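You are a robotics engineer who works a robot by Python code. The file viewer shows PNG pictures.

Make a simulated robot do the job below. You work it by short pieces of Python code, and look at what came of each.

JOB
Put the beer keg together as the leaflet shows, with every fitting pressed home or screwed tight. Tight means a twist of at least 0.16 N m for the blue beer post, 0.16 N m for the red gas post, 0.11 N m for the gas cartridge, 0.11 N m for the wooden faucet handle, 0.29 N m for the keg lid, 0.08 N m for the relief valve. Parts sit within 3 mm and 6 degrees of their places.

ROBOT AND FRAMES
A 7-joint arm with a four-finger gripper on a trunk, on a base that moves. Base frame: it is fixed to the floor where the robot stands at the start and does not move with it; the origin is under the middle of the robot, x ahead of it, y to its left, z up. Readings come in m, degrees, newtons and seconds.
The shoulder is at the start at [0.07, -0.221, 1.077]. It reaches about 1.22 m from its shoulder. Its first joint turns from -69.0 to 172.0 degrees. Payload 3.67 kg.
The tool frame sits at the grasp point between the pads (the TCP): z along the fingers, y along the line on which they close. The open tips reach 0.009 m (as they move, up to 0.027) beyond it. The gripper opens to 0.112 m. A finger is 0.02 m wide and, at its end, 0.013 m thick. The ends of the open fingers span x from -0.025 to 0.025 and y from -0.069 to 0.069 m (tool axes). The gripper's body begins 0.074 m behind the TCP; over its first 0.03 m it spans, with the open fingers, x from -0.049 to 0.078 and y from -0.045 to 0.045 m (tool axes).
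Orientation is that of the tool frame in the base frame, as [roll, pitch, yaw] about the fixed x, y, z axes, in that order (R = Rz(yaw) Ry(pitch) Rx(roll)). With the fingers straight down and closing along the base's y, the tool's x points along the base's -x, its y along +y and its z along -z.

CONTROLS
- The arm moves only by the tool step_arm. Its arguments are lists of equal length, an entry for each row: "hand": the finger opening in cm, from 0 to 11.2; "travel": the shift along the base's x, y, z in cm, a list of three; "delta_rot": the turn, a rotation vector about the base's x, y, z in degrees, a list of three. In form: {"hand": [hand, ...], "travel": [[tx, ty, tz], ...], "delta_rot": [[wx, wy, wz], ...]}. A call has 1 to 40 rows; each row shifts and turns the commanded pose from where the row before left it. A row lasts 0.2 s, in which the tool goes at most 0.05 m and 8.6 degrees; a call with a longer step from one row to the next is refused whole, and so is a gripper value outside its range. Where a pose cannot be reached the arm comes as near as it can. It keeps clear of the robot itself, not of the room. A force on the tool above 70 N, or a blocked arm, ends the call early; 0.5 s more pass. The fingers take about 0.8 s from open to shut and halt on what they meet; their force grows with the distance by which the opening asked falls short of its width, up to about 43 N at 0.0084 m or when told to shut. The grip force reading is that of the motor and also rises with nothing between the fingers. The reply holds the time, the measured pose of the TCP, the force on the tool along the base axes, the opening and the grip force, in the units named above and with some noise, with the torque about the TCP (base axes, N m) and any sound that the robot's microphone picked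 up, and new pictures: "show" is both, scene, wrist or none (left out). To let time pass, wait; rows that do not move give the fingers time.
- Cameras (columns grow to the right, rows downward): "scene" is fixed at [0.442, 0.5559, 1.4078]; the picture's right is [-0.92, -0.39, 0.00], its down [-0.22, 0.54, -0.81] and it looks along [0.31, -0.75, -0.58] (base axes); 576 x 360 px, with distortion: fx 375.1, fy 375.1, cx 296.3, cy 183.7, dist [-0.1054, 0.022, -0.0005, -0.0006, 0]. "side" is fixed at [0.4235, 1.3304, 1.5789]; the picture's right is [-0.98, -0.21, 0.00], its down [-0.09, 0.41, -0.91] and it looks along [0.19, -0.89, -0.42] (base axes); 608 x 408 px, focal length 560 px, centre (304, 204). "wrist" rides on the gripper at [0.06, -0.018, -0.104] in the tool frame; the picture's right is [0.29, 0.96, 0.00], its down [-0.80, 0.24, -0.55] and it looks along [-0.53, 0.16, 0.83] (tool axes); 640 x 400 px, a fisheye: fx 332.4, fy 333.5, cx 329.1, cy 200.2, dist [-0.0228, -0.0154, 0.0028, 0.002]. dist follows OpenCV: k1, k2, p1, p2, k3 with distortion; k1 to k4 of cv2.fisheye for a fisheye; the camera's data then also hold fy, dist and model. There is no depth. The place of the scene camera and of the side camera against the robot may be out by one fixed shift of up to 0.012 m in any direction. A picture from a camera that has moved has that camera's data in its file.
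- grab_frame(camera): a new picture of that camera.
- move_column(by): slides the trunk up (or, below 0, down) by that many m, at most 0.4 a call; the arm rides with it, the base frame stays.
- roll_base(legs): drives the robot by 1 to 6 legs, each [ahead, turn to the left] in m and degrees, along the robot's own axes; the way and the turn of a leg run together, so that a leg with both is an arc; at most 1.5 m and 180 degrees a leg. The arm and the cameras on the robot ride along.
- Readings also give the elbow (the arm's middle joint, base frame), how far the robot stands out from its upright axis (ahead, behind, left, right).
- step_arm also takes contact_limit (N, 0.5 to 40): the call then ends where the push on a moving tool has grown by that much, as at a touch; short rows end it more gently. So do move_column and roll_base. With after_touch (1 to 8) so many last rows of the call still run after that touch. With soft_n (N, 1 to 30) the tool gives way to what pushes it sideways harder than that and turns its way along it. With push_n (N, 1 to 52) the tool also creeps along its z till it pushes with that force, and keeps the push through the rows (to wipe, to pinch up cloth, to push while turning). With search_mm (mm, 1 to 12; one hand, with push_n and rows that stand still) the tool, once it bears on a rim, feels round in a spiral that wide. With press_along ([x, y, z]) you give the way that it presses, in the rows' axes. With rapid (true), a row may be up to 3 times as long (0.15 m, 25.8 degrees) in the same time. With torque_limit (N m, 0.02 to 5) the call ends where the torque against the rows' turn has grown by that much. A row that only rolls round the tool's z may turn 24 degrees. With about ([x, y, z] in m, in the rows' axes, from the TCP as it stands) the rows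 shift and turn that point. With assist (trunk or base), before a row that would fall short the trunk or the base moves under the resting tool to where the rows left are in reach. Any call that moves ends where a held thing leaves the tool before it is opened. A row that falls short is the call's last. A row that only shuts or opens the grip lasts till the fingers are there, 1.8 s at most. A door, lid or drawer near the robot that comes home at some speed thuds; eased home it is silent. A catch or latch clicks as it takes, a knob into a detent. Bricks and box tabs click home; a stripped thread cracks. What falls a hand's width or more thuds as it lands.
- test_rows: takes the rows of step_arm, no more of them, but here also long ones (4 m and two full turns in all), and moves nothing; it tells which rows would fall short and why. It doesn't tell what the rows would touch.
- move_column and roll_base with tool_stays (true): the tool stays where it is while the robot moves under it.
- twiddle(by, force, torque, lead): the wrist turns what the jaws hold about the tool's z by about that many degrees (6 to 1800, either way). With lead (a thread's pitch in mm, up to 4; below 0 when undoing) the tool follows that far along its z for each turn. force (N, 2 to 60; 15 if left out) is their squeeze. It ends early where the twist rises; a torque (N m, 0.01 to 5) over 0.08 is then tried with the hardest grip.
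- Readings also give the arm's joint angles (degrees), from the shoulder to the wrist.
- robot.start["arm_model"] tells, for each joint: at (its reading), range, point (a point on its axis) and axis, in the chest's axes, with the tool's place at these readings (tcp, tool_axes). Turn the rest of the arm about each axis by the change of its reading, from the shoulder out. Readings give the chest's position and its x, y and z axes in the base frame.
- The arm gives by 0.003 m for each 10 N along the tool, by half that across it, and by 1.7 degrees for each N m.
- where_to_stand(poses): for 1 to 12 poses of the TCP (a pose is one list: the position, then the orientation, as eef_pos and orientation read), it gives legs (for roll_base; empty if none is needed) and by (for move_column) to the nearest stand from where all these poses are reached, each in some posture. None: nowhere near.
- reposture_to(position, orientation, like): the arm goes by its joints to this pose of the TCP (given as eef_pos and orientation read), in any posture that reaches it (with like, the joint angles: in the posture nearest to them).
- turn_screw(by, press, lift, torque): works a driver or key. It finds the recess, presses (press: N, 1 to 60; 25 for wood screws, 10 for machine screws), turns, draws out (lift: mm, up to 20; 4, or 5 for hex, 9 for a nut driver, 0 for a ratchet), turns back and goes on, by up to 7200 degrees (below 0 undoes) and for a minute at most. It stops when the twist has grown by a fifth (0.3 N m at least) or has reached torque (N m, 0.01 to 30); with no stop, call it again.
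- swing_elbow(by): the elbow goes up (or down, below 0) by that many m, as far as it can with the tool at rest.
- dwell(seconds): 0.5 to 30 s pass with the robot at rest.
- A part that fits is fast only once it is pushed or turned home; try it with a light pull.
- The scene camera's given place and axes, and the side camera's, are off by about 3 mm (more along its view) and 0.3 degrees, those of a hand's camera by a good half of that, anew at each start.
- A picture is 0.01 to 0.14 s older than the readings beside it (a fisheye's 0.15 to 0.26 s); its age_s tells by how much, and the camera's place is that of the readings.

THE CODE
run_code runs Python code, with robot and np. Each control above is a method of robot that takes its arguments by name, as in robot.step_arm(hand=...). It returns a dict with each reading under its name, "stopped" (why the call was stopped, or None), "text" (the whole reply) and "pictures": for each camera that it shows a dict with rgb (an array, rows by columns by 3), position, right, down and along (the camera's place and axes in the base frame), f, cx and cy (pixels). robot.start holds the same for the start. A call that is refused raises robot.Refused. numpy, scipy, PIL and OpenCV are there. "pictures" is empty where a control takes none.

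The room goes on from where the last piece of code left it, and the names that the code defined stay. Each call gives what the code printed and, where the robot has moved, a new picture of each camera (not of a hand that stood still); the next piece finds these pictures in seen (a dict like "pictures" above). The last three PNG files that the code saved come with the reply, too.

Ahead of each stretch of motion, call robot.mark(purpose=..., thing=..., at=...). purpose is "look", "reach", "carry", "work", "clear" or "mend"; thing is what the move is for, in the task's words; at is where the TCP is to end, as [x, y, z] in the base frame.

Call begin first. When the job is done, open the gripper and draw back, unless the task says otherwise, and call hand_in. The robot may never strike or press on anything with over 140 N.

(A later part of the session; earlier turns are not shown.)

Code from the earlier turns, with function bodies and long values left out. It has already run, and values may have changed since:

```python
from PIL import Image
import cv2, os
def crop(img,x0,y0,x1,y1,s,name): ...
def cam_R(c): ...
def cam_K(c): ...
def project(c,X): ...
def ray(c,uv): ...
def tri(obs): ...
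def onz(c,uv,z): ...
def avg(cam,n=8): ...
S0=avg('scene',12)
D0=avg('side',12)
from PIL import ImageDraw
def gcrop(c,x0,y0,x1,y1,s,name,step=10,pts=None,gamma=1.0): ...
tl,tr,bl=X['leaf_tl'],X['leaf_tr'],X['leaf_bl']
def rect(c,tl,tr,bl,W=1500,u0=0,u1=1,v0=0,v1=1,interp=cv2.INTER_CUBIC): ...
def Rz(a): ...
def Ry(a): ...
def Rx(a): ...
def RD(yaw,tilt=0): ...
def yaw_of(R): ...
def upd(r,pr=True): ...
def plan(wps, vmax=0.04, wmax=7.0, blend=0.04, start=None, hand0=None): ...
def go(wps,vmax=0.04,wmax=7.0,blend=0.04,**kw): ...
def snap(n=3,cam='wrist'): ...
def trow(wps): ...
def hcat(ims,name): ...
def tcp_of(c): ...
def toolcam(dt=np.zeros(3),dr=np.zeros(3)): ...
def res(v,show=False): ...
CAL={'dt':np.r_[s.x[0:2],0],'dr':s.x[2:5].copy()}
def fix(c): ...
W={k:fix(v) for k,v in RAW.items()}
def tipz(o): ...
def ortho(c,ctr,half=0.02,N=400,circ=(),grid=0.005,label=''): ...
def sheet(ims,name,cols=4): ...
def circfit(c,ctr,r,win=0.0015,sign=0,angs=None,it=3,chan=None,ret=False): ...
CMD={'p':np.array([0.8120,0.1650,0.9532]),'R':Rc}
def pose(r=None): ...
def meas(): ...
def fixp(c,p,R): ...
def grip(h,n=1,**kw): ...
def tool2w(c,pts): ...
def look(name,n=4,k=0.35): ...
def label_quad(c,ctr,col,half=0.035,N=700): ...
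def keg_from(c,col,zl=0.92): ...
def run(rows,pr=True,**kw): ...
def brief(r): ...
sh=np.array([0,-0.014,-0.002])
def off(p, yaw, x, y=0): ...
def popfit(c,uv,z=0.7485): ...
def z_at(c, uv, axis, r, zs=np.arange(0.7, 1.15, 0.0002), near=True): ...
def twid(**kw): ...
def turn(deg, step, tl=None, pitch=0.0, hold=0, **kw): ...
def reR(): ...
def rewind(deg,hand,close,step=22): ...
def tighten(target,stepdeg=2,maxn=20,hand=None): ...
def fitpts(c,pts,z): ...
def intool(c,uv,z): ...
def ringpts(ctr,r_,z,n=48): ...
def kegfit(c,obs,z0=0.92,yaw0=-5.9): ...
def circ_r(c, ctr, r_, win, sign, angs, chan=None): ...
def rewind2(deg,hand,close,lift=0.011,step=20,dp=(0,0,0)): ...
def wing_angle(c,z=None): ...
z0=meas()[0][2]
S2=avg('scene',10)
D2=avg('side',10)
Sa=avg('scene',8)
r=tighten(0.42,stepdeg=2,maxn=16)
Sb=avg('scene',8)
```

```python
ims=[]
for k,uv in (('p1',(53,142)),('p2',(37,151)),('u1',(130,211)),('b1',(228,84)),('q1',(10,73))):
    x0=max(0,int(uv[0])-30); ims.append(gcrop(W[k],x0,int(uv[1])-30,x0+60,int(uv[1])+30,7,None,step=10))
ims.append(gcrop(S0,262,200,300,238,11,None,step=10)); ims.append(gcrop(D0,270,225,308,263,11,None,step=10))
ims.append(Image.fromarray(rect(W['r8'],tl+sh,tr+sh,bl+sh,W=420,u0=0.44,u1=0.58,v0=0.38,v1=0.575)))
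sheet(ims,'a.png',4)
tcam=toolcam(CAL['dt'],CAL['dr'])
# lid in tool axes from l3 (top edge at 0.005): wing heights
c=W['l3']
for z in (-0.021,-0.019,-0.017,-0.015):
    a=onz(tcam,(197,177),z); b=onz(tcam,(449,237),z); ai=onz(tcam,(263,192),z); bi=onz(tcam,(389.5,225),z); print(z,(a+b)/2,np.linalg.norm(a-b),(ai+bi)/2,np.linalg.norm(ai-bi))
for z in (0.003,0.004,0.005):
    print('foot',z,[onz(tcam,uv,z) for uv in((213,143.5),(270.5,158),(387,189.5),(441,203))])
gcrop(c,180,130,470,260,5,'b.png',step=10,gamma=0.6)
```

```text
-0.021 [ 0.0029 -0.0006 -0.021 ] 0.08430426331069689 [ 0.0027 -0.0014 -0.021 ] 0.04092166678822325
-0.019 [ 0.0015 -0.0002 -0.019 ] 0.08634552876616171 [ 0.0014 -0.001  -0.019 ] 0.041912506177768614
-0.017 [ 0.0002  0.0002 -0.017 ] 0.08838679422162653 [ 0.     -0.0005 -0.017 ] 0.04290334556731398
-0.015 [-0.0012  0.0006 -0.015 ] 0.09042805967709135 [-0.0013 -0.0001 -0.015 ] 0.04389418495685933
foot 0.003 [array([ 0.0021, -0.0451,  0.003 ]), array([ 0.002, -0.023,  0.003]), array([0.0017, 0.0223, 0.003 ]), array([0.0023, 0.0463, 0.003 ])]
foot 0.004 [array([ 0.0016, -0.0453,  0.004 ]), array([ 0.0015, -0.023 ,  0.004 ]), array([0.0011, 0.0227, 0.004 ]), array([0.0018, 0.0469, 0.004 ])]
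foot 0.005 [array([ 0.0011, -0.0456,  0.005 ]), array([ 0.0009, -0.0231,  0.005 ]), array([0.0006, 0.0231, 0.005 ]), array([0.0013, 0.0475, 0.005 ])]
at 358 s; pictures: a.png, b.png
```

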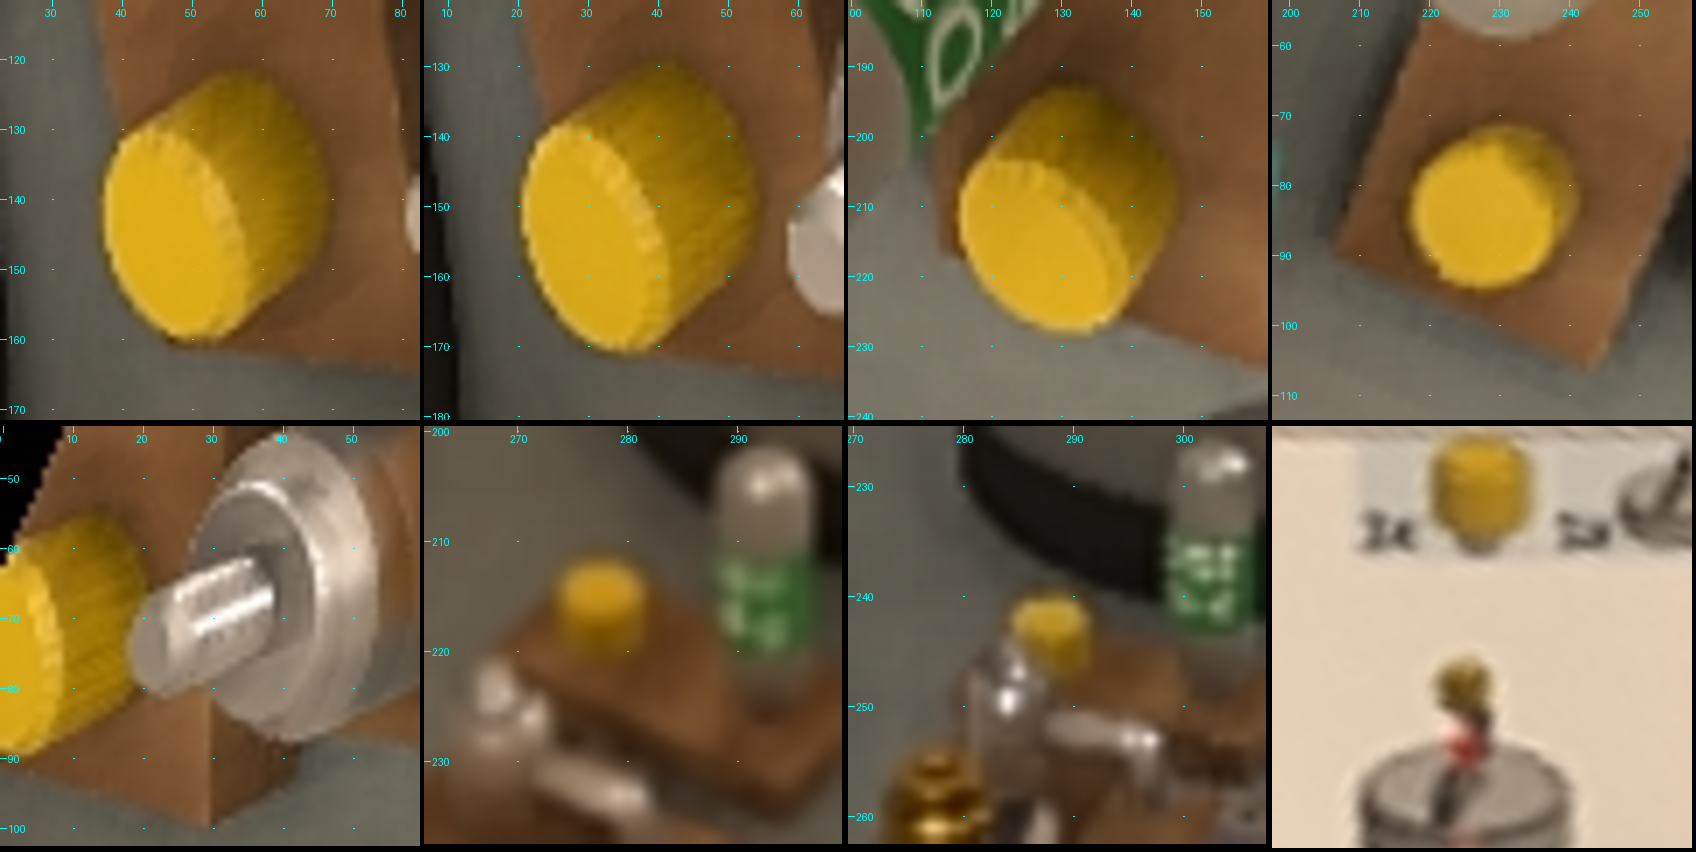

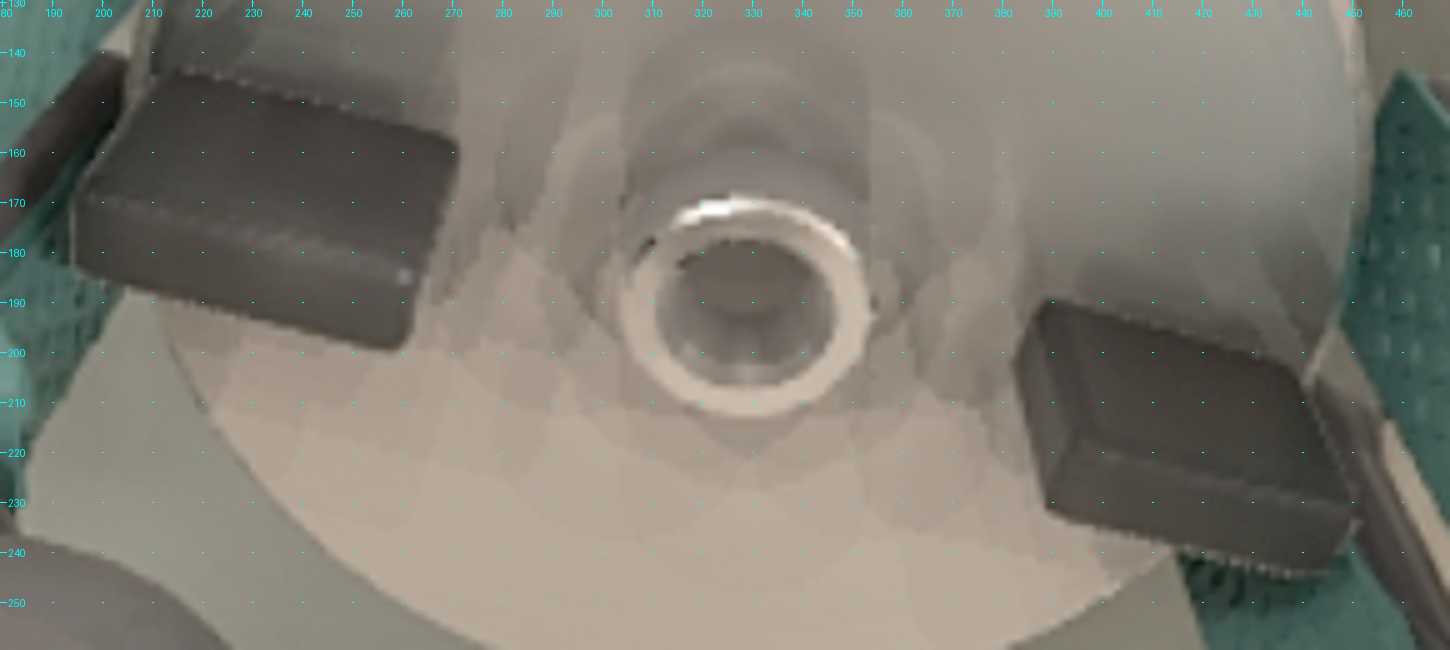

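```python
print(tl,tr,bl,sh)
def vis(c,X):
    p=project(c,X); return p
for k,c in W.items():
    p=project(c,np.array([tl,tr,bl,tr+bl-tl]))
    inside=((p[:,0]>0)&(p[:,0]<640)&(p[:,1]>0)&(p[:,1]<400)).sum()
    if inside>=3: print(k,inside,np.round(np.linalg.norm(p[0]-p[1])),c['P'].round(3))
sc=avg('scene',8); Image.fromarray(sc['rgb']).resize((1152,720),Image.BICUBIC).save('a.png')
Image.fromarray(W['b1']['rgb']).resize((1280,800),Image.BICUBIC).save('b.png')
```

```text
[1.1716 0.1403 0.9825] [ 1.0962 -0.2679  0.9814] [1.0246 0.1689 0.7226] [ 0.    -0.014 -0.002]
t4 4 161.0 [ 0.741 -0.407  1.185]
t5 4 162.0 [ 0.741 -0.41   1.152]
h8 4 199.0 [ 0.752 -0.327  1.102]
l9 3 229.0 [ 0.753 -0.327  0.957]
at 358 s; pictures: a.png, b.png
```

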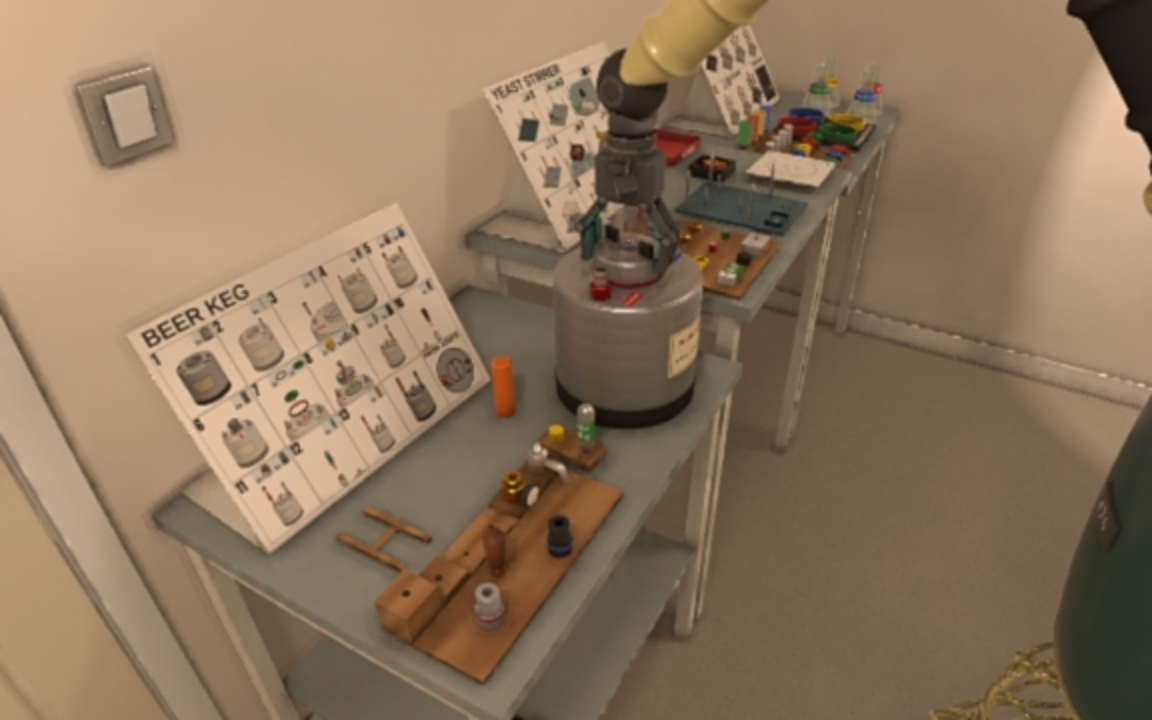

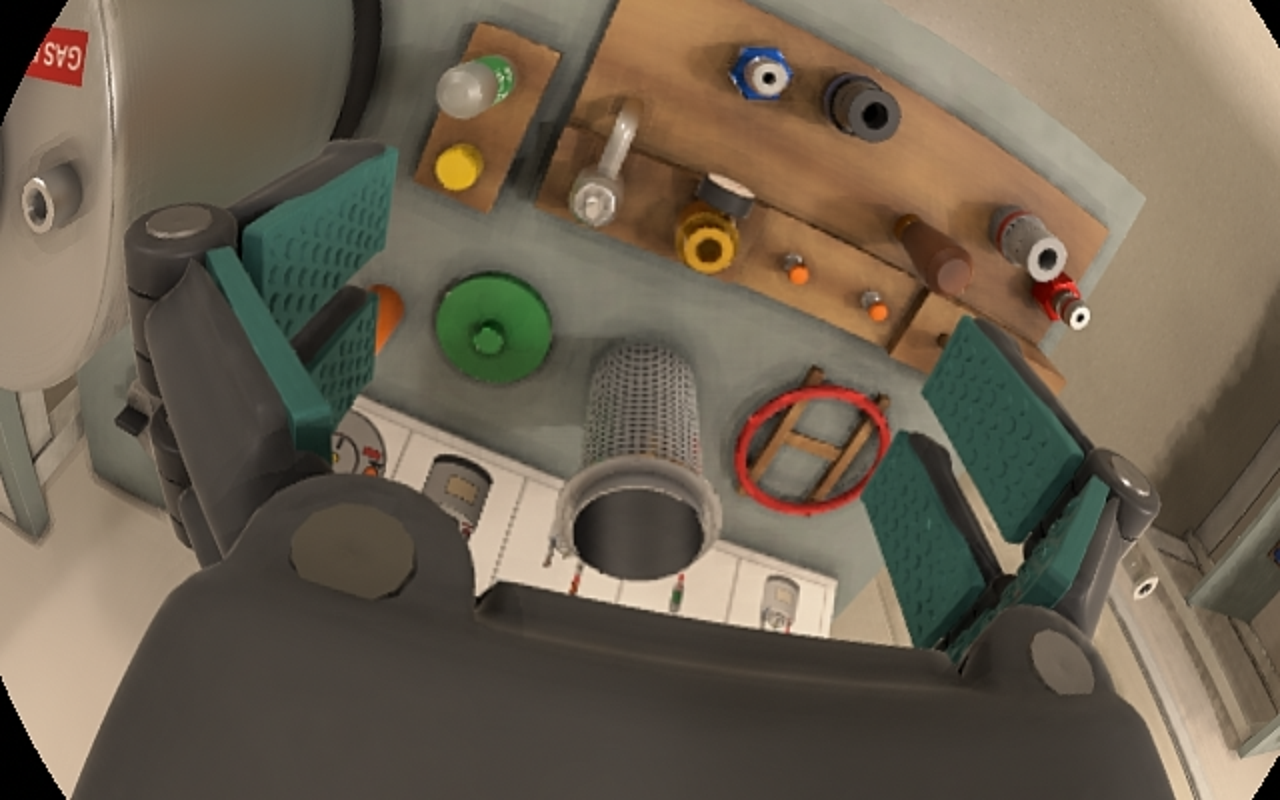

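```python
def lpt(u,v): return tl+sh+u*(tr-tl)+v*(bl-tl)
for nm,(u,v) in {'8':(0.5,0.55),'9':(0.7,0.55),'10':(0.9,0.55),'11':(0.1,0.85),'12':(0.3,0.85),'13':(0.5,0.85),'fin':(0.7,0.85),'top':(0.9,0.85)}.items():
    res=[]
    for k,c in W.items():
        p=project(c,np.array([lpt(u,v),lpt(u+0.1,v),lpt(u,v+0.1)]))
        if 30<p[0,0]<610 and 20<p[0,1]<290:
            a=np.abs(np.cross(np.r_[p[1]-p[0],0],np.r_[p[2]-p[0],0])[2]); res.append((round(a),k,p[0].round()))
    res.sort(key=lambda t:-t[0]); print(nm,[(a,k,tuple(p)) for a,k,p in res[:5]])
```

```text
8 [(2763, 'h5', (np.float64(209.0), np.float64(286.0))), (2724, 'h6', (np.float64(213.0), np.float64(290.0))), (2317, 'h7', (np.float64(221.0), np.float64(263.0))), (2306, 'h3', (np.float64(230.0), np.float64(286.0))), (2299, 'h4', (np.float64(230.0), np.float64(286.0)))]
9 [(1998, 'h5', (np.float64(99.0), np.float64(246.0))), (1998, 'h6', (np.float64(102.0), np.float64(250.0))), (1829, 'h3', (np.float64(125.0), np.float64(250.0))), (1823, 'h4', (np.float64(125.0), np.float64(250.0))), (1766, 'h7', (np.float64(118.0), np.float64(227.0)))]
10 [(1235, 'h2', (np.float64(77.0), np.float64(248.0))), (1232, 'h1', (np.float64(77.0), np.float64(248.0))), (1175, 'h3', (np.float64(46.0), np.float64(215.0))), (1172, 'h4', (np.float64(46.0), np.float64(215.0))), (1108, 'h7', (np.float64(41.0), np.float64(194.0)))]
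11 [(1293, 'h5', (np.float64(441.0), np.float64(229.0))), (1275, 'h6', (np.float64(442.0), np.float64(232.0))), (1105, 'h7', (np.float64(435.0), np.float64(215.0))), (1101, 'h3', (np.float64(439.0), np.float64(234.0))), (1100, 'h4', (np.float64(438.0), np.float64(234.0)))]
12 [(1760, 'h5', (np.float64(352.0), np.float64(201.0))), (1739, 'h6', (np.float64(353.0), np.float64(205.0))), (1668, 'g1', (np.float64(590.0), np.float64(274.0))), (1472, 'h3', (np.float64(357.0), np.float64(208.0))), (1469, 'h4', (np.float64(357.0), np.float64(208.0)))]
13 [(2262, 'o3', (np.float64(92.0), np.float64(282.0))), (2194, 'o1', (np.float64(92.0), np.float64(281.0))), (1830, 'h5', (np.float64(247.0), np.float64(168.0))), (1824, 'h6', (np.float64(249.0), np.float64(172.0))), (1580, 'h3', (np.float64(262.0), np.float64(178.0)))]
fin [(1429, 'h6', (np.float64(150.0), np.float64(141.0))), (1419, 'h5', (np.float64(148.0), np.float64(137.0))), (1315, 'h3', (np.float64(168.0), np.float64(149.0))), (1314, 'h2', (np.float64(195.0), np.float64(184.0))), (1312, 'h1', (np.float64(195.0), np.float64(184.0)))]
top [(1136, 'l3', (np.float64(610.0), np.float64(118.0))), (1114, 'l1', (np.float64(592.0), np.float64(116.0))), (989, 'h2', (np.float64(117.0), np.float64(158.0))), (987, 'h1', (np.float64(117.0), np.float64(158.0))), (929, 'h6', (np.float64(73.0), np.float64(118.0)))]
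at 358 s; pictures: none, as the robot has not moved
```

```python
a=rect(W['h5'],tl+sh,tr+sh,bl+sh,W=1500,u0=0.0,u1=1.0,v0=0.38,v1=1.0); Image.fromarray(a).save('a.png')
a=rect(W['h2'],tl+sh,tr+sh,bl+sh,W=1300,u0=0.4,u1=1.02,v0=0.38,v1=1.0); Image.fromarray(a).save('b.png')
a=rect(W['l3'],tl+sh,tr+sh,bl+sh,W=900,u0=0.6,u1=1.02,v0=0.68,v1=1.0); Image.fromarray(a).save('c.png')
```

```text
at 358 s; pictures: a.png, b.png, c.png
```

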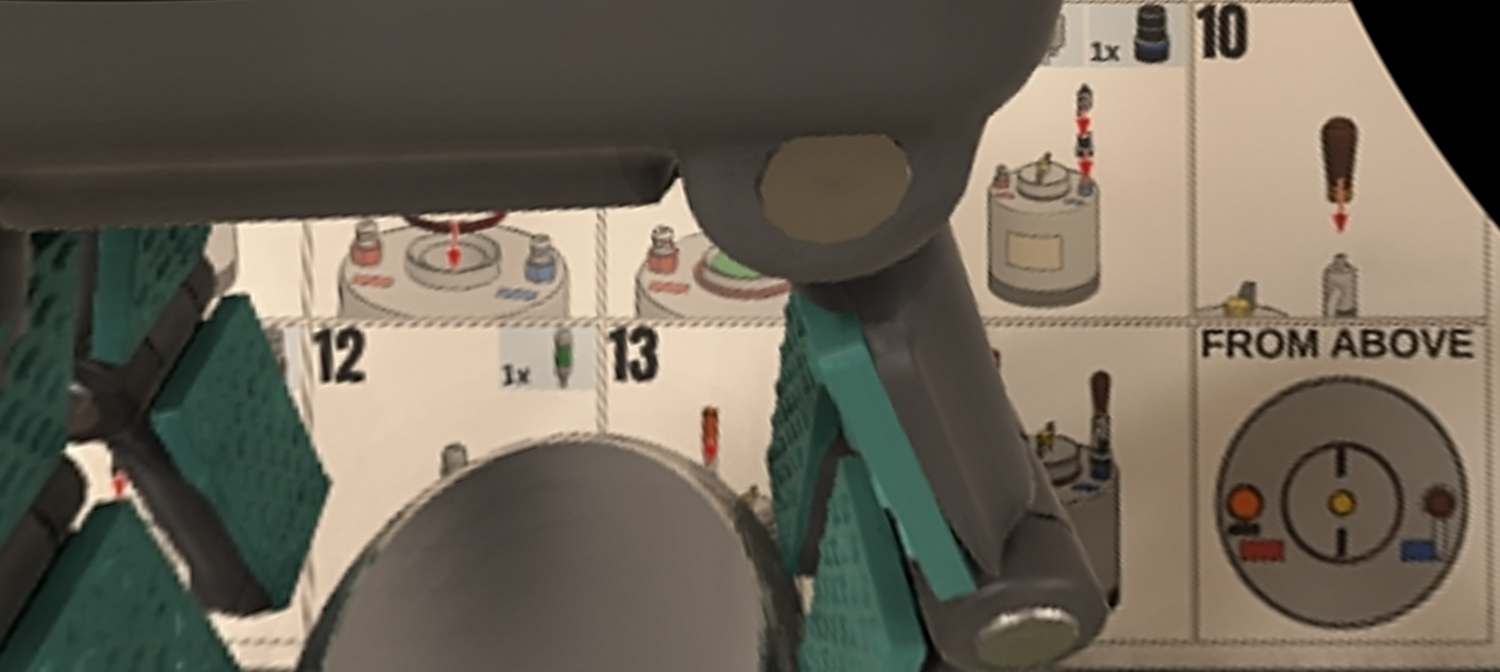

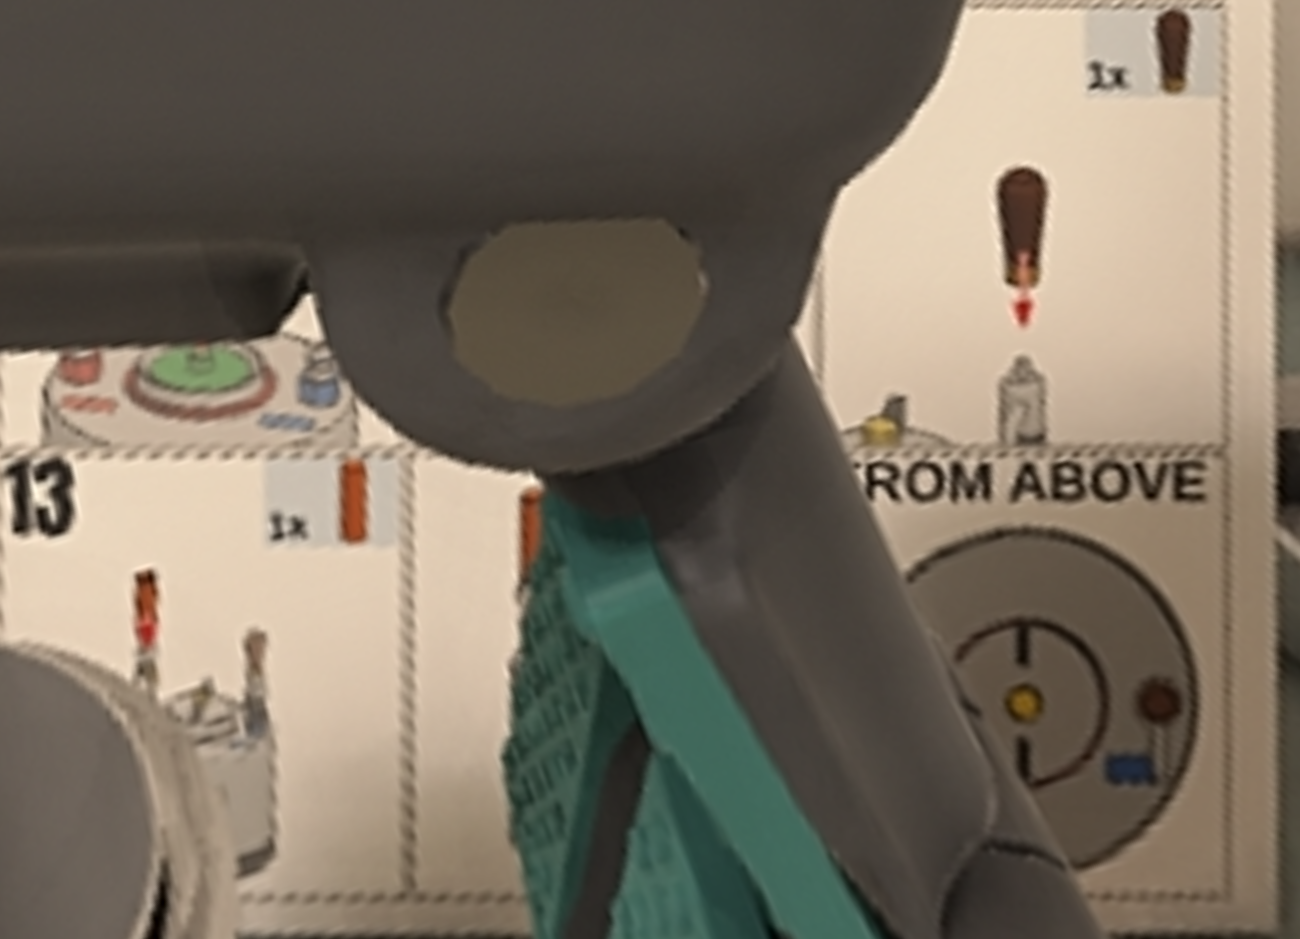

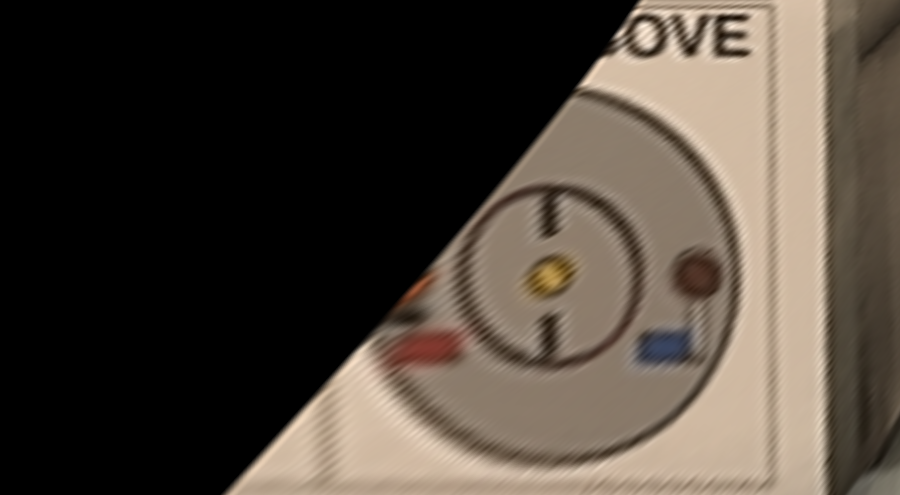

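```python
def crops(X,half_m=0.025,keys=None,s=300,minpx=0,maxn=12,cond=None):
    out=[]
    for k,c in W.items():
        if keys and k not in keys: continue
        X=np.array(X,float); p=project(c,X)[0]; d=np.linalg.norm(X-c['position']) if 'position' in c else 0
        if not(25<p[0]<615 and 15<p[1]<330): continue
        out.append((d,k,p))
    out.sort(key=lambda t:t[0]); ims=[]
    for d,k,p in out[:maxn]:
        c=W[k]; h=int(half_m/d*333)+1
        x0,y0=int(p[0])-h,int(p[1])-h
        im=Image.fromarray(c['rgb']).crop((x0,y0,x0+2*h,y0+2*h)).resize((s,s),Image.BICUBIC); dr=ImageDraw.Draw(im)
        el=np.degrees(np.arcsin((c['position'][2]-X[2])/d))
        dr.text((3,3),f'{k} d{d:.2f} el{el:.0f} ({x0},{y0}) {2*h}',fill=(0,255,0)); ims.append(im)
    return ims
print(W['b1'].keys())
sheet(crops([0.792,-0.160,0.742],0.03,maxn=20),'a.png',cols=5)
```

```text
dict_keys(['position', 'right', 'down', 'along', 'f', 'cx', 'cy', 'fy', 'dist', 'model', 'age_s', 'rgb', 'tcp', 'open', 'P', 'R'])
at 358 s; pictures: a.png
```

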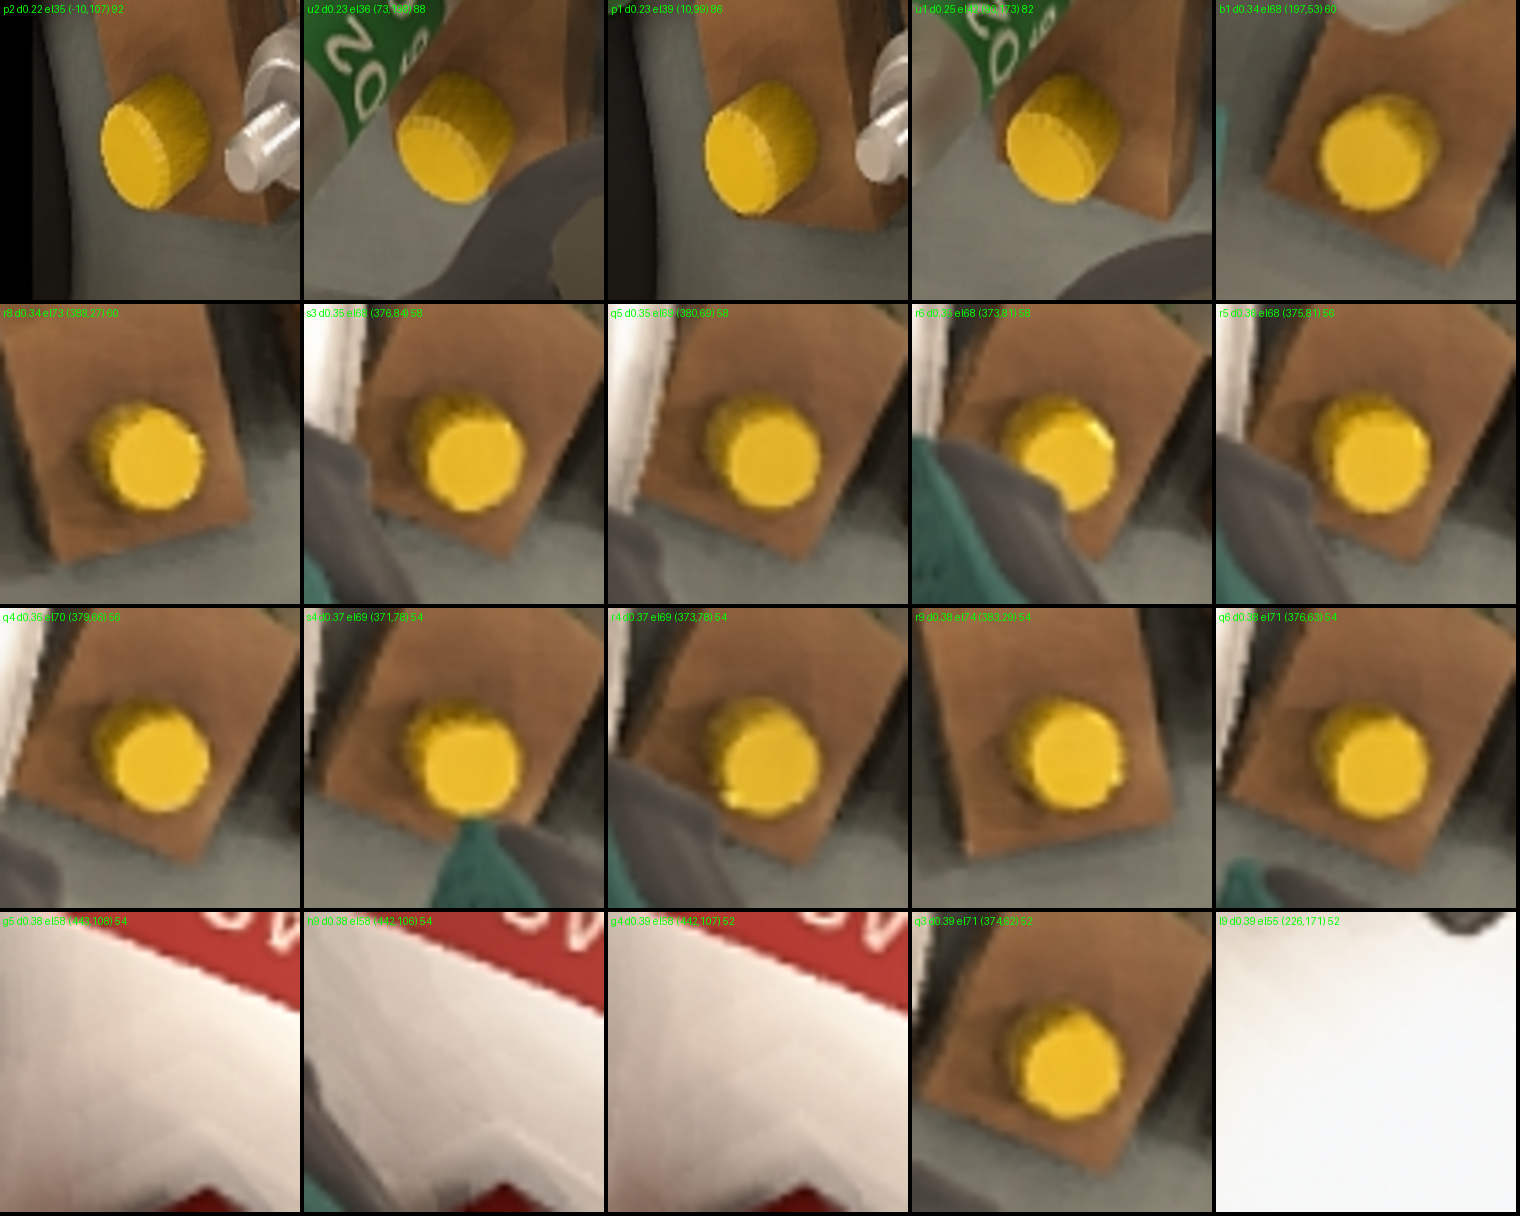

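```python
from scipy.optimize import least_squares
def ymask(c,p,h,up=4):
    x0,y0=max(int(p[0])-h,0),max(int(p[1])-h,0)
    a=cv2.resize(c['rgb'][y0:y0+2*h,x0:x0+2*h],None,fx=up,fy=up,interpolation=cv2.INTER_CUBIC).astype(float)
    R,G,B=a[...,0],a[...,1],a[...,2]
    m=(((G-B)/(R+1)>0.47)&(R>G)).astype(np.uint8)
    n,lab,st,_=cv2.connectedComponentsWithStats(m); k=1+st[1:,4].argmax(); m=(lab==k).astype(np.uint8)
    cs,_=cv2.findContours(m,cv2.RETR_EXTERNAL,cv2.CHAIN_APPROX_NONE); cc=max(cs,key=len)[:,0,:].astype(float)
    return (cc[::4]+0.5)/up-0.5+[x0,y0]
def hull_res(c,rings,pts):
    P=np.vstack([project(c,np.array(ringpts(ct,r,z,48))) for ct,r,z in rings])
    from scipy.spatial import ConvexHull
    eq=ConvexHull(P).equations
    return (pts@eq[:,:2].T+eq[:,2]).max(1)
ks=['p2','u2','p1','u1','b1','r8','q5','q4','r9','q6']
cont={k:ymask(W[k],project(W[k],np.array([0.792,-0.160,0.742]))[0],30) for k in ks}
def f(q):
    x,y,r,z0,z1=q
    return np.concatenate([hull_res(W[k],[((x,y),r,z0),((x,y),r,z1-0.0015),((x,y),r-0.0015,z1)],cont[k]) for k in ks])
s=least_squares(f,[0.792,-0.160,0.0098,0.732,0.746],x_scale=1e-3,loss='soft_l1',f_scale=0.5,diff_step=1e-4); print(s.x,np.abs(s.fun).mean())
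for k in ['p2','u2','p1','u1']:
    g=lambda q: hull_res(W[k],[((q[0],q[1]),q[2],q[3]),((q[0],q[1]),q[2],s.x[4]-0.0015),((q[0],q[1]),q[2]-0.0015,s.x[4])],cont[k])
    t=least_squares(g,s.x[:4],x_scale=1e-3,loss='soft_l1',f_scale=0.5,diff_step=1e-4); print(k,t.x,np.abs(t.fun).mean(),s.x[4]-t.x[3])
RV=s.x.copy()
```

```text
[ 0.7907 -0.1607  0.0104  0.7331  0.7482] 0.8043481655569494
p2 [ 0.7905 -0.1603  0.0104  0.7329] 0.33417245309362636 0.01525477760264815
u2 [ 0.79   -0.1607  0.0104  0.7332] 0.2107095253147611 0.014966163032680613
p1 [ 0.7917 -0.1621  0.0106  0.733 ] 0.3270059209564014 0.01516945235728262
u1 [ 0.7898 -0.1614  0.0105  0.7337] 0.3105340453697949 0.01450180140103896
at 358 s; pictures: none, as the robot has not moved
```

```python
robot.mark(purpose="clear",thing="keg lid",at=[0.7522,-0.3269,1.005])
grip(10.5,pr=False)
m=meas(); print(m[0],yaw_of(m[1]),yaw_of(CMD['R']))
CMD['p'][2]=(CMD['p'][2]+m[0][2])/2
go([((0.7522,-0.3269,1.005),CMD['R'],10.5)])
c=look('v0'); Image.fromarray(c['rgb']).resize((1280,800),Image.BICUBIC).save('a.png')
```

```text
[ 0.7531 -0.3274  0.9528] -90.9020462214144 -92.22083901300623
t=359.6 p=[ 0.7522 -0.3261  1.0057] yaw=-91.7 z=[-0.0018 -0.0034] F=[0.8, -0.3, -1.0] T=[-0.01, 0.01, 0.0] open=0.1055 grip=0.1 q=[148.3, -1.5, -13.1, 99.1, 10.2, -50.7, 74.9] | joints allow a turn about the tool's z of: [70.0, -300.0]
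v0 at [ 0.7521 -0.3265  1.0052] meas-cmd mm [-0.4  1.   0.6] rot [-0.15  0.15  0.45]
at 360 s; pictures: scene, wrist, side, a.png
```

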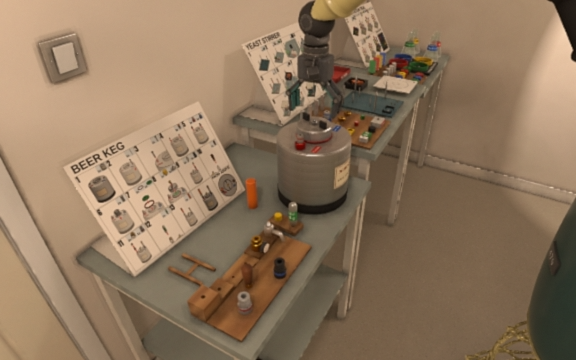

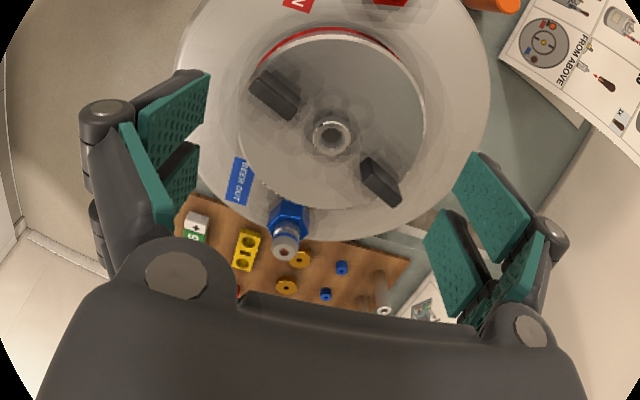

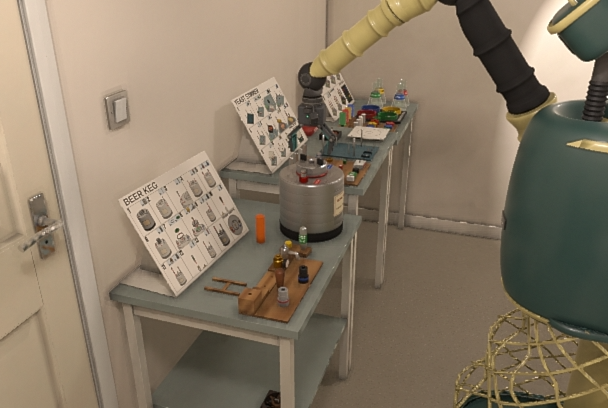

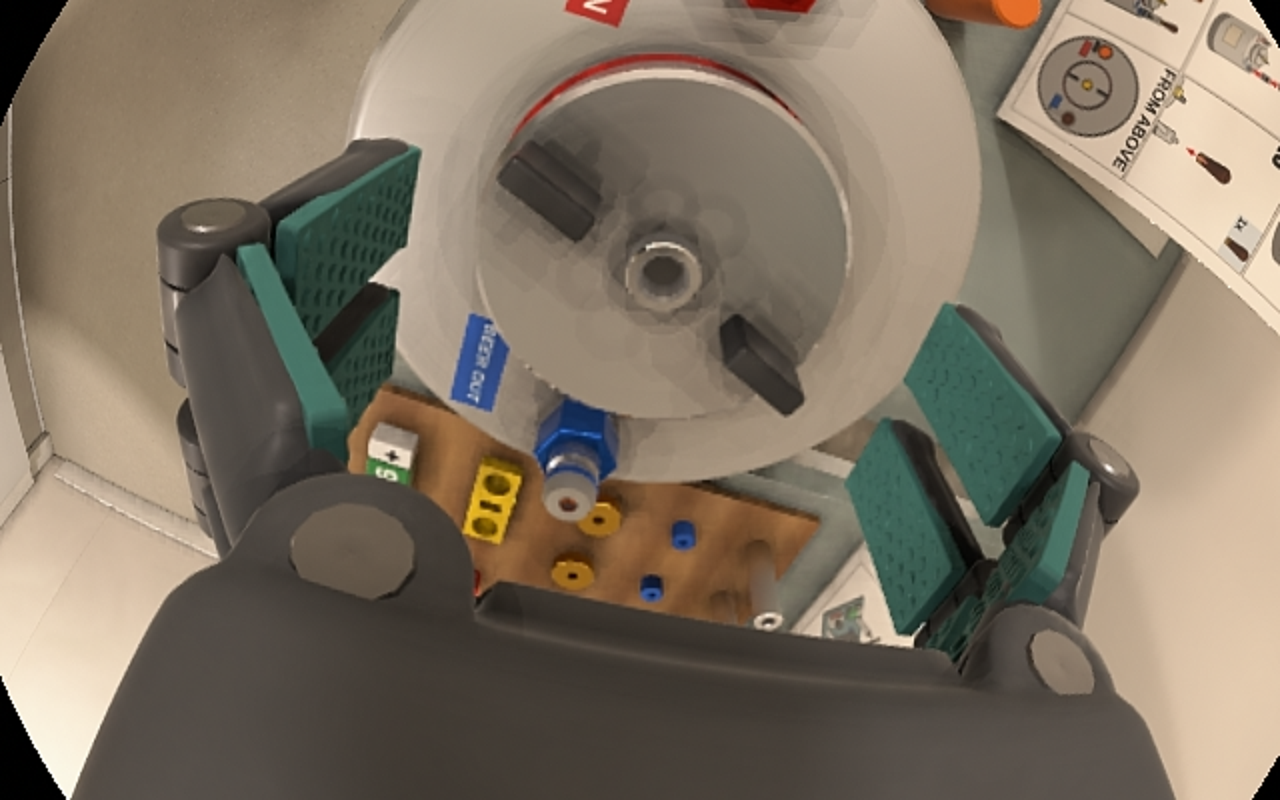

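```python
c=W['v0']
i1=gcrop(c,240,60,310,130,9,None,gamma=0.6); i2=gcrop(c,350,148,420,218,9,None,gamma=0.6); hcat([i1,i2],'a.png')
gcrop(c,300,105,365,170,10,'b.png',gamma=1.0)
print(circfit(c,(0.7523,-0.3265,0.964),0.009,win=0.001))
print(circfit(c,(0.7523,-0.3265,0.9535),0.0478,win=0.0015))
```

```text
(array([ 0.7527, -0.3266,  0.964 ]), np.float64(0.008888689124676425), 0.14293909439816108, 68)
(array([ 0.7521, -0.3267,  0.9535]), np.float64(0.04810909255354887), 0.24080203393880145, 62)
at 360 s; pictures: a.png, b.png
```

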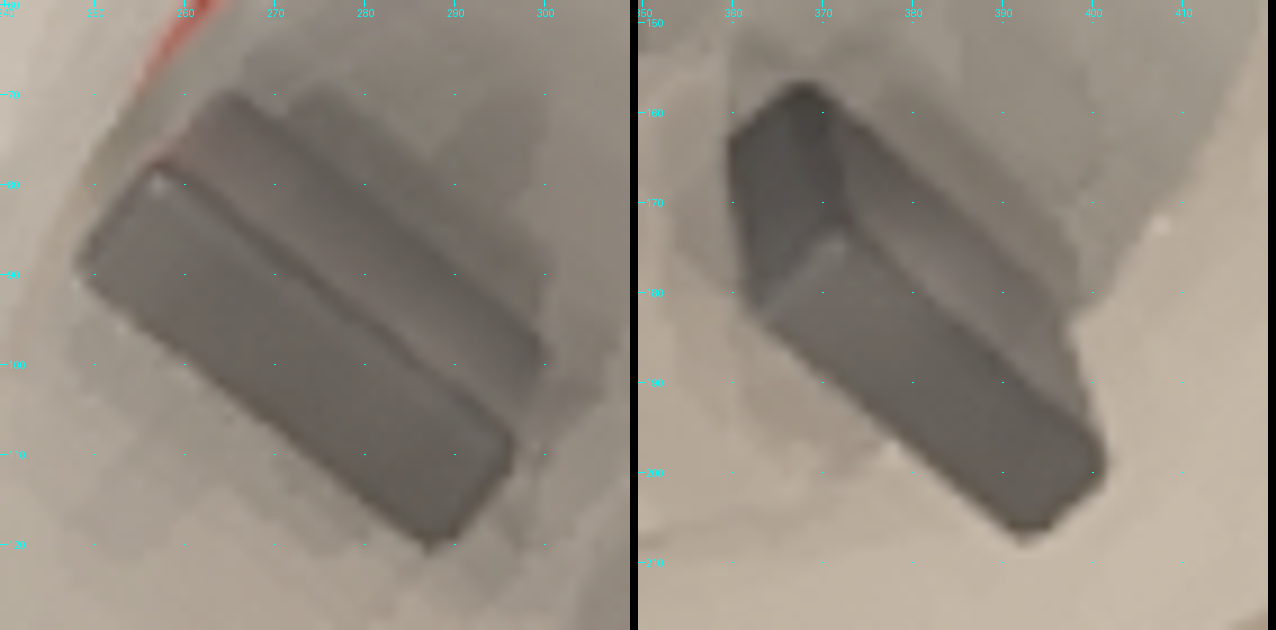

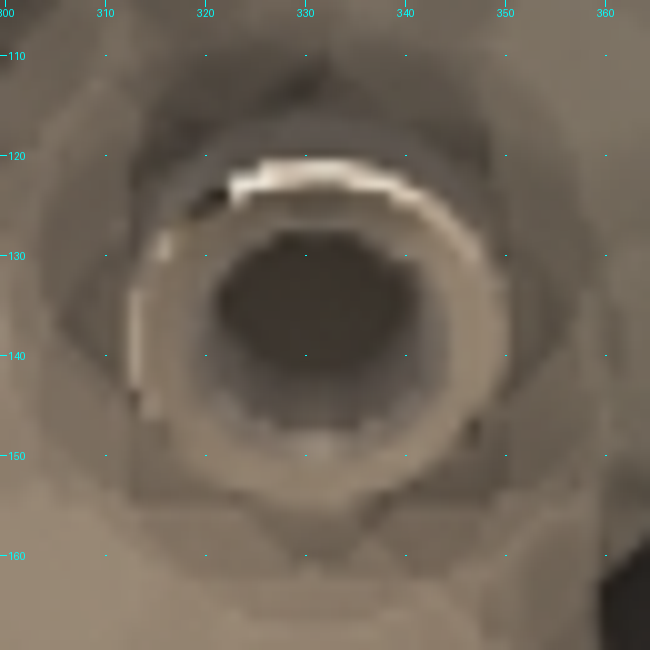

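```python
c=W['v0']
A=[(247.3,89.3),(257.2,76.8),(297.3,108.3),(287.5,121.3)]
B=[(402.3,199.5),(392.7,208.6),(361.8,181.8),(372,171)]
for z in [0.970,0.972,0.974,0.976,0.978]:
    P=np.array([onz(c,uv,z) for uv in A+B]); ctr=P.mean(0); d=P[4:].mean(0)-P[:4].mean(0); ang=np.degrees(np.arctan2(d[1],d[0]))
    Q=(P-ctr)@Rz(ang)
    print(z,ctr.round(4),round(ang,1),(Q[:,:2]*1000).round(1).tolist())
# wing's vertical edge
top=onz(c,(372,171),0.974)
for z in [0.950,0.952,0.954,0.956]: print(z,project(c,np.r_[top[:2],z]))
top=onz(c,(361.8,181.8),0.974)
for z in [0.950,0.952,0.954,0.956]: print(z,project(c,np.r_[top[:2],z]))
for z in [0.962,0.964,0.966]: print(circfit(c,(0.7523,-0.3265,z),0.009,win=0.001),circfit(c,(0.7523,-0.3265,z),0.0058,win=0.0008))
```

```text
0.97 [ 0.7533 -0.3284  0.97  ] -27.7 [[-46.1, -3.7], [-46.2, 3.6], [-23.7, 3.8], [-23.0, -3.7], [46.2, 3.3], [46.7, -3.8], [23.4, -3.5], [22.7, 4.0]]
0.972 [ 0.7531 -0.3275  0.972 ] -27.7 [[-45.4, -3.6], [-45.5, 3.5], [-23.4, 3.8], [-22.7, -3.7], [45.5, 3.3], [46.0, -3.8], [23.1, -3.5], [22.4, 4.0]]
0.974 [ 0.7529 -0.3267  0.974 ] -27.7 [[-44.8, -3.6], [-44.8, 3.5], [-23.0, 3.7], [-22.4, -3.6], [44.8, 3.2], [45.4, -3.7], [22.7, -3.4], [22.1, 3.9]]
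0.976 [ 0.7526 -0.3258  0.976 ] -27.7 [[-44.1, -3.5], [-44.2, 3.4], [-22.7, 3.7], [-22.0, -3.6], [44.2, 3.2], [44.7, -3.6], [22.4, -3.4], [21.7, 3.8]]
0.978 [ 0.7524 -0.3249  0.978 ] -27.7 [[-43.4, -3.5], [-43.5, 3.4], [-22.3, 3.6], [-21.7, -3.5], [43.5, 3.2], [44.0, -3.6], [22.0, -3.3], [21.4, 3.8]]
0.95 [[366.9136 149.0885]]
0.952 [[367.2949 150.7075]]
0.954 [[367.6834 152.3606]]
0.956 [[368.0792 154.0487]]
0.95 [[358.0187 158.8969]]
0.952 [[358.3033 160.5952]]
0.954 [[358.5931 162.3282]]
0.956 [[358.8881 164.097 ]]
(array([ 0.7529, -0.3274,  0.962 ]), np.float64(0.009019265711080483), 0.15625006876899672, 68) (array([ 0.753 , -0.3273,  0.962 ]), np.float64(0.0052803908550433576), 0.10902124605777393, 71)
(array([ 0.7527, -0.3266,  0.964 ]), np.float64(0.008888689124676425), 0.14293909439816108, 68) (array([ 0.7528, -0.3265,  0.964 ]), np.float64(0.00520908597089535), 0.10292686794367065, 71)
(array([ 0.7525, -0.3258,  0.966 ]), np.float64(0.008772190794601831), 0.14400348281216285, 68) (array([ 0.7529, -0.3265,  0.966 ]), np.float64(0.005977642281167972), 0.17026521793232688, 67)
at 360 s; pictures: none, as the robot has not moved
```

```python
robot.mark(purpose="reach",thing="relief valve",at=[0.7905,-0.161,0.769])
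go([((0.772,-0.245,1.022),RD(-58),6.5),((0.7905,-0.161,1.012),RD(-22),3.8),((0.7905,-0.161,0.93),RD(-16),3.4),((0.7905,-0.161,0.786),RD(-16),3.4)],blend=0.035)
c=look('v1'); Image.fromarray(c['rgb']).resize((1280,800),Image.BICUBIC).save('a.png')
```

```text
t=363.6 p=[ 0.7901 -0.161   0.7865] yaw=-15.8 z=[ 0.0017 -0.0005] F=[0.7, -0.6, 0.0] T=[0.04, -0.02, 0.01] open=0.0344 grip=0.1 q=[129.3, 1.1, 8.0, 95.7, -12.4, -34.6, 30.3] | joints allow a turn about the tool's z of: [120.0, -240.0]
v1 at [ 0.7904 -0.1608  0.786 ] meas-cmd mm [-0.3  0.5 -0.1] rot [-0.1  -0.08  0.2 ]
at 364 s; pictures: scene, wrist, side, a.png
```

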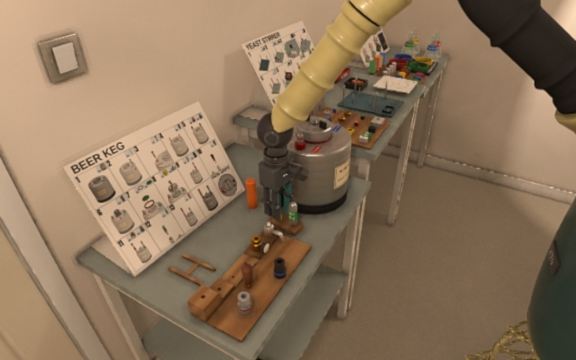

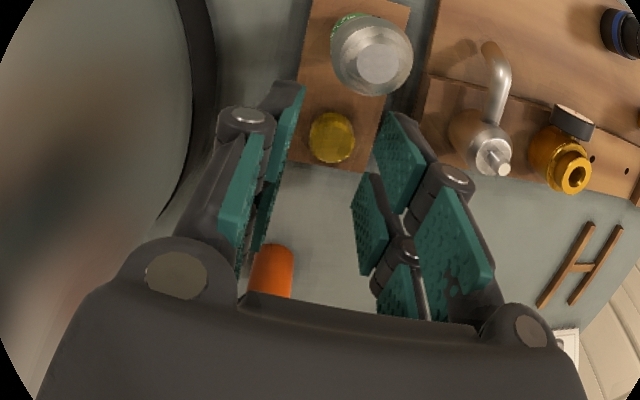

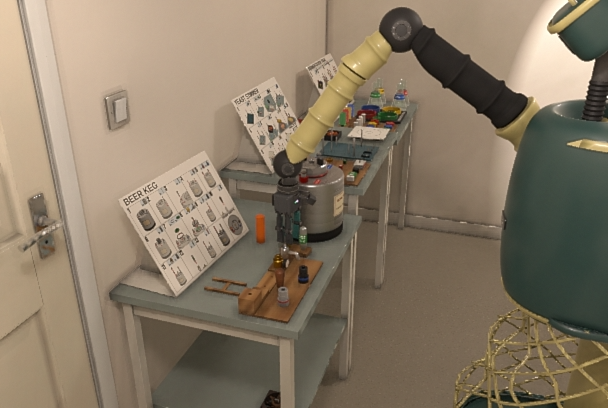

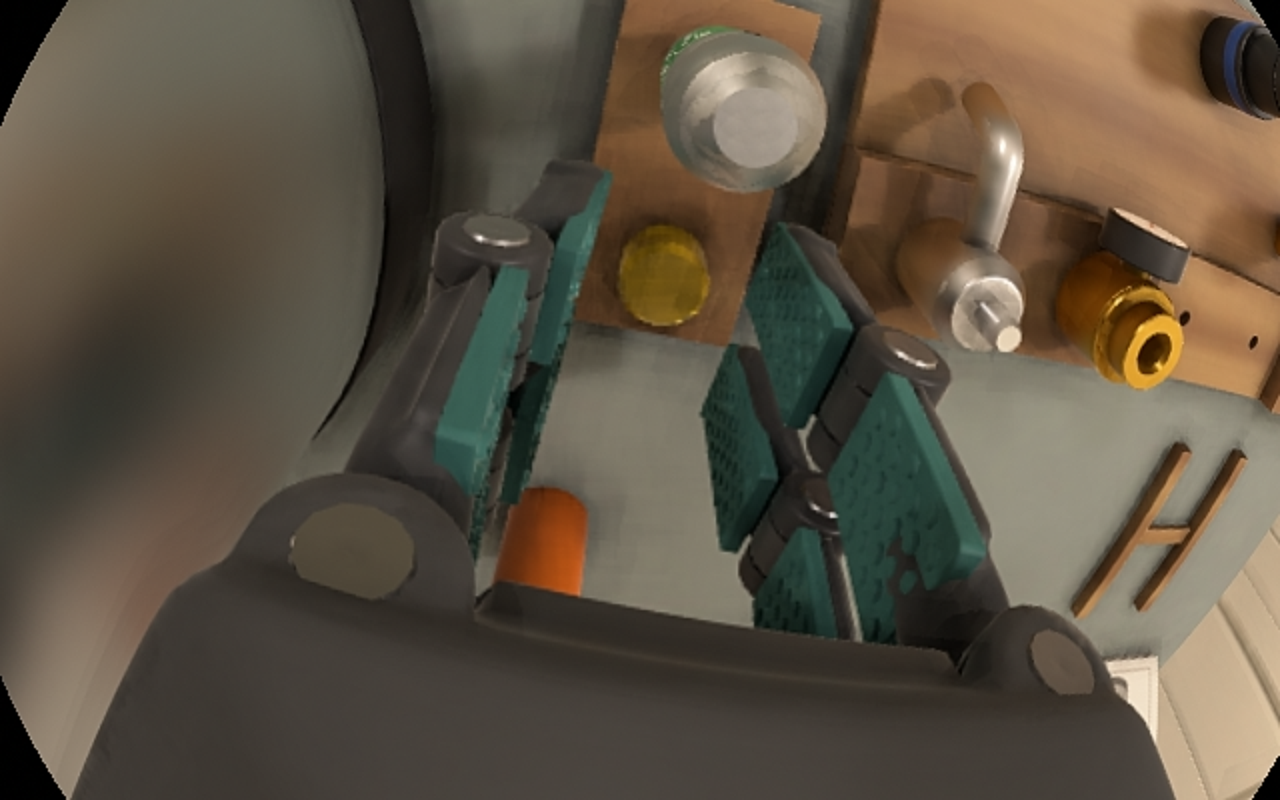

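```python
c=W['v1']
cont['v1']=ymask(c,project(c,np.array([0.7905,-0.161,0.742]))[0],36)
gcrop(c,296,100,368,172,10,'a.png',pts=cont['v1'],gamma=0.7)
for z1 in [0.746,0.748,0.750]:
    g=lambda q: hull_res(c,[((q[0],q[1]),q[2],z1-0.0145),((q[0],q[1]),q[2],z1-0.0015),((q[0],q[1]),q[2]-0.0015,z1)],cont['v1'])
    t=least_squares(g,RV[:3],x_scale=1e-3,loss='soft_l1',f_scale=0.5,diff_step=1e-4); print(z1,t.x,np.abs(t.fun).mean())
ks=['p2','u2','p1','u1','b1','r8','q5','q4','v1','v1','v1']
s=least_squares(f,RV,x_scale=1e-3,loss='soft_l1',f_scale=0.5,diff_step=1e-4); print(s.x,np.abs(s.fun).mean())
```

```text
0.746 [ 0.7924 -0.16    0.0103] 0.6869124495851129
0.748 [ 0.7915 -0.16    0.0102] 0.6793992890813187
0.75 [ 0.7907 -0.16    0.01  ] 0.672388981190237
[ 0.7911 -0.1602  0.01    0.7333  0.7491] 0.8809009257746796
at 364 s; pictures: a.png
```

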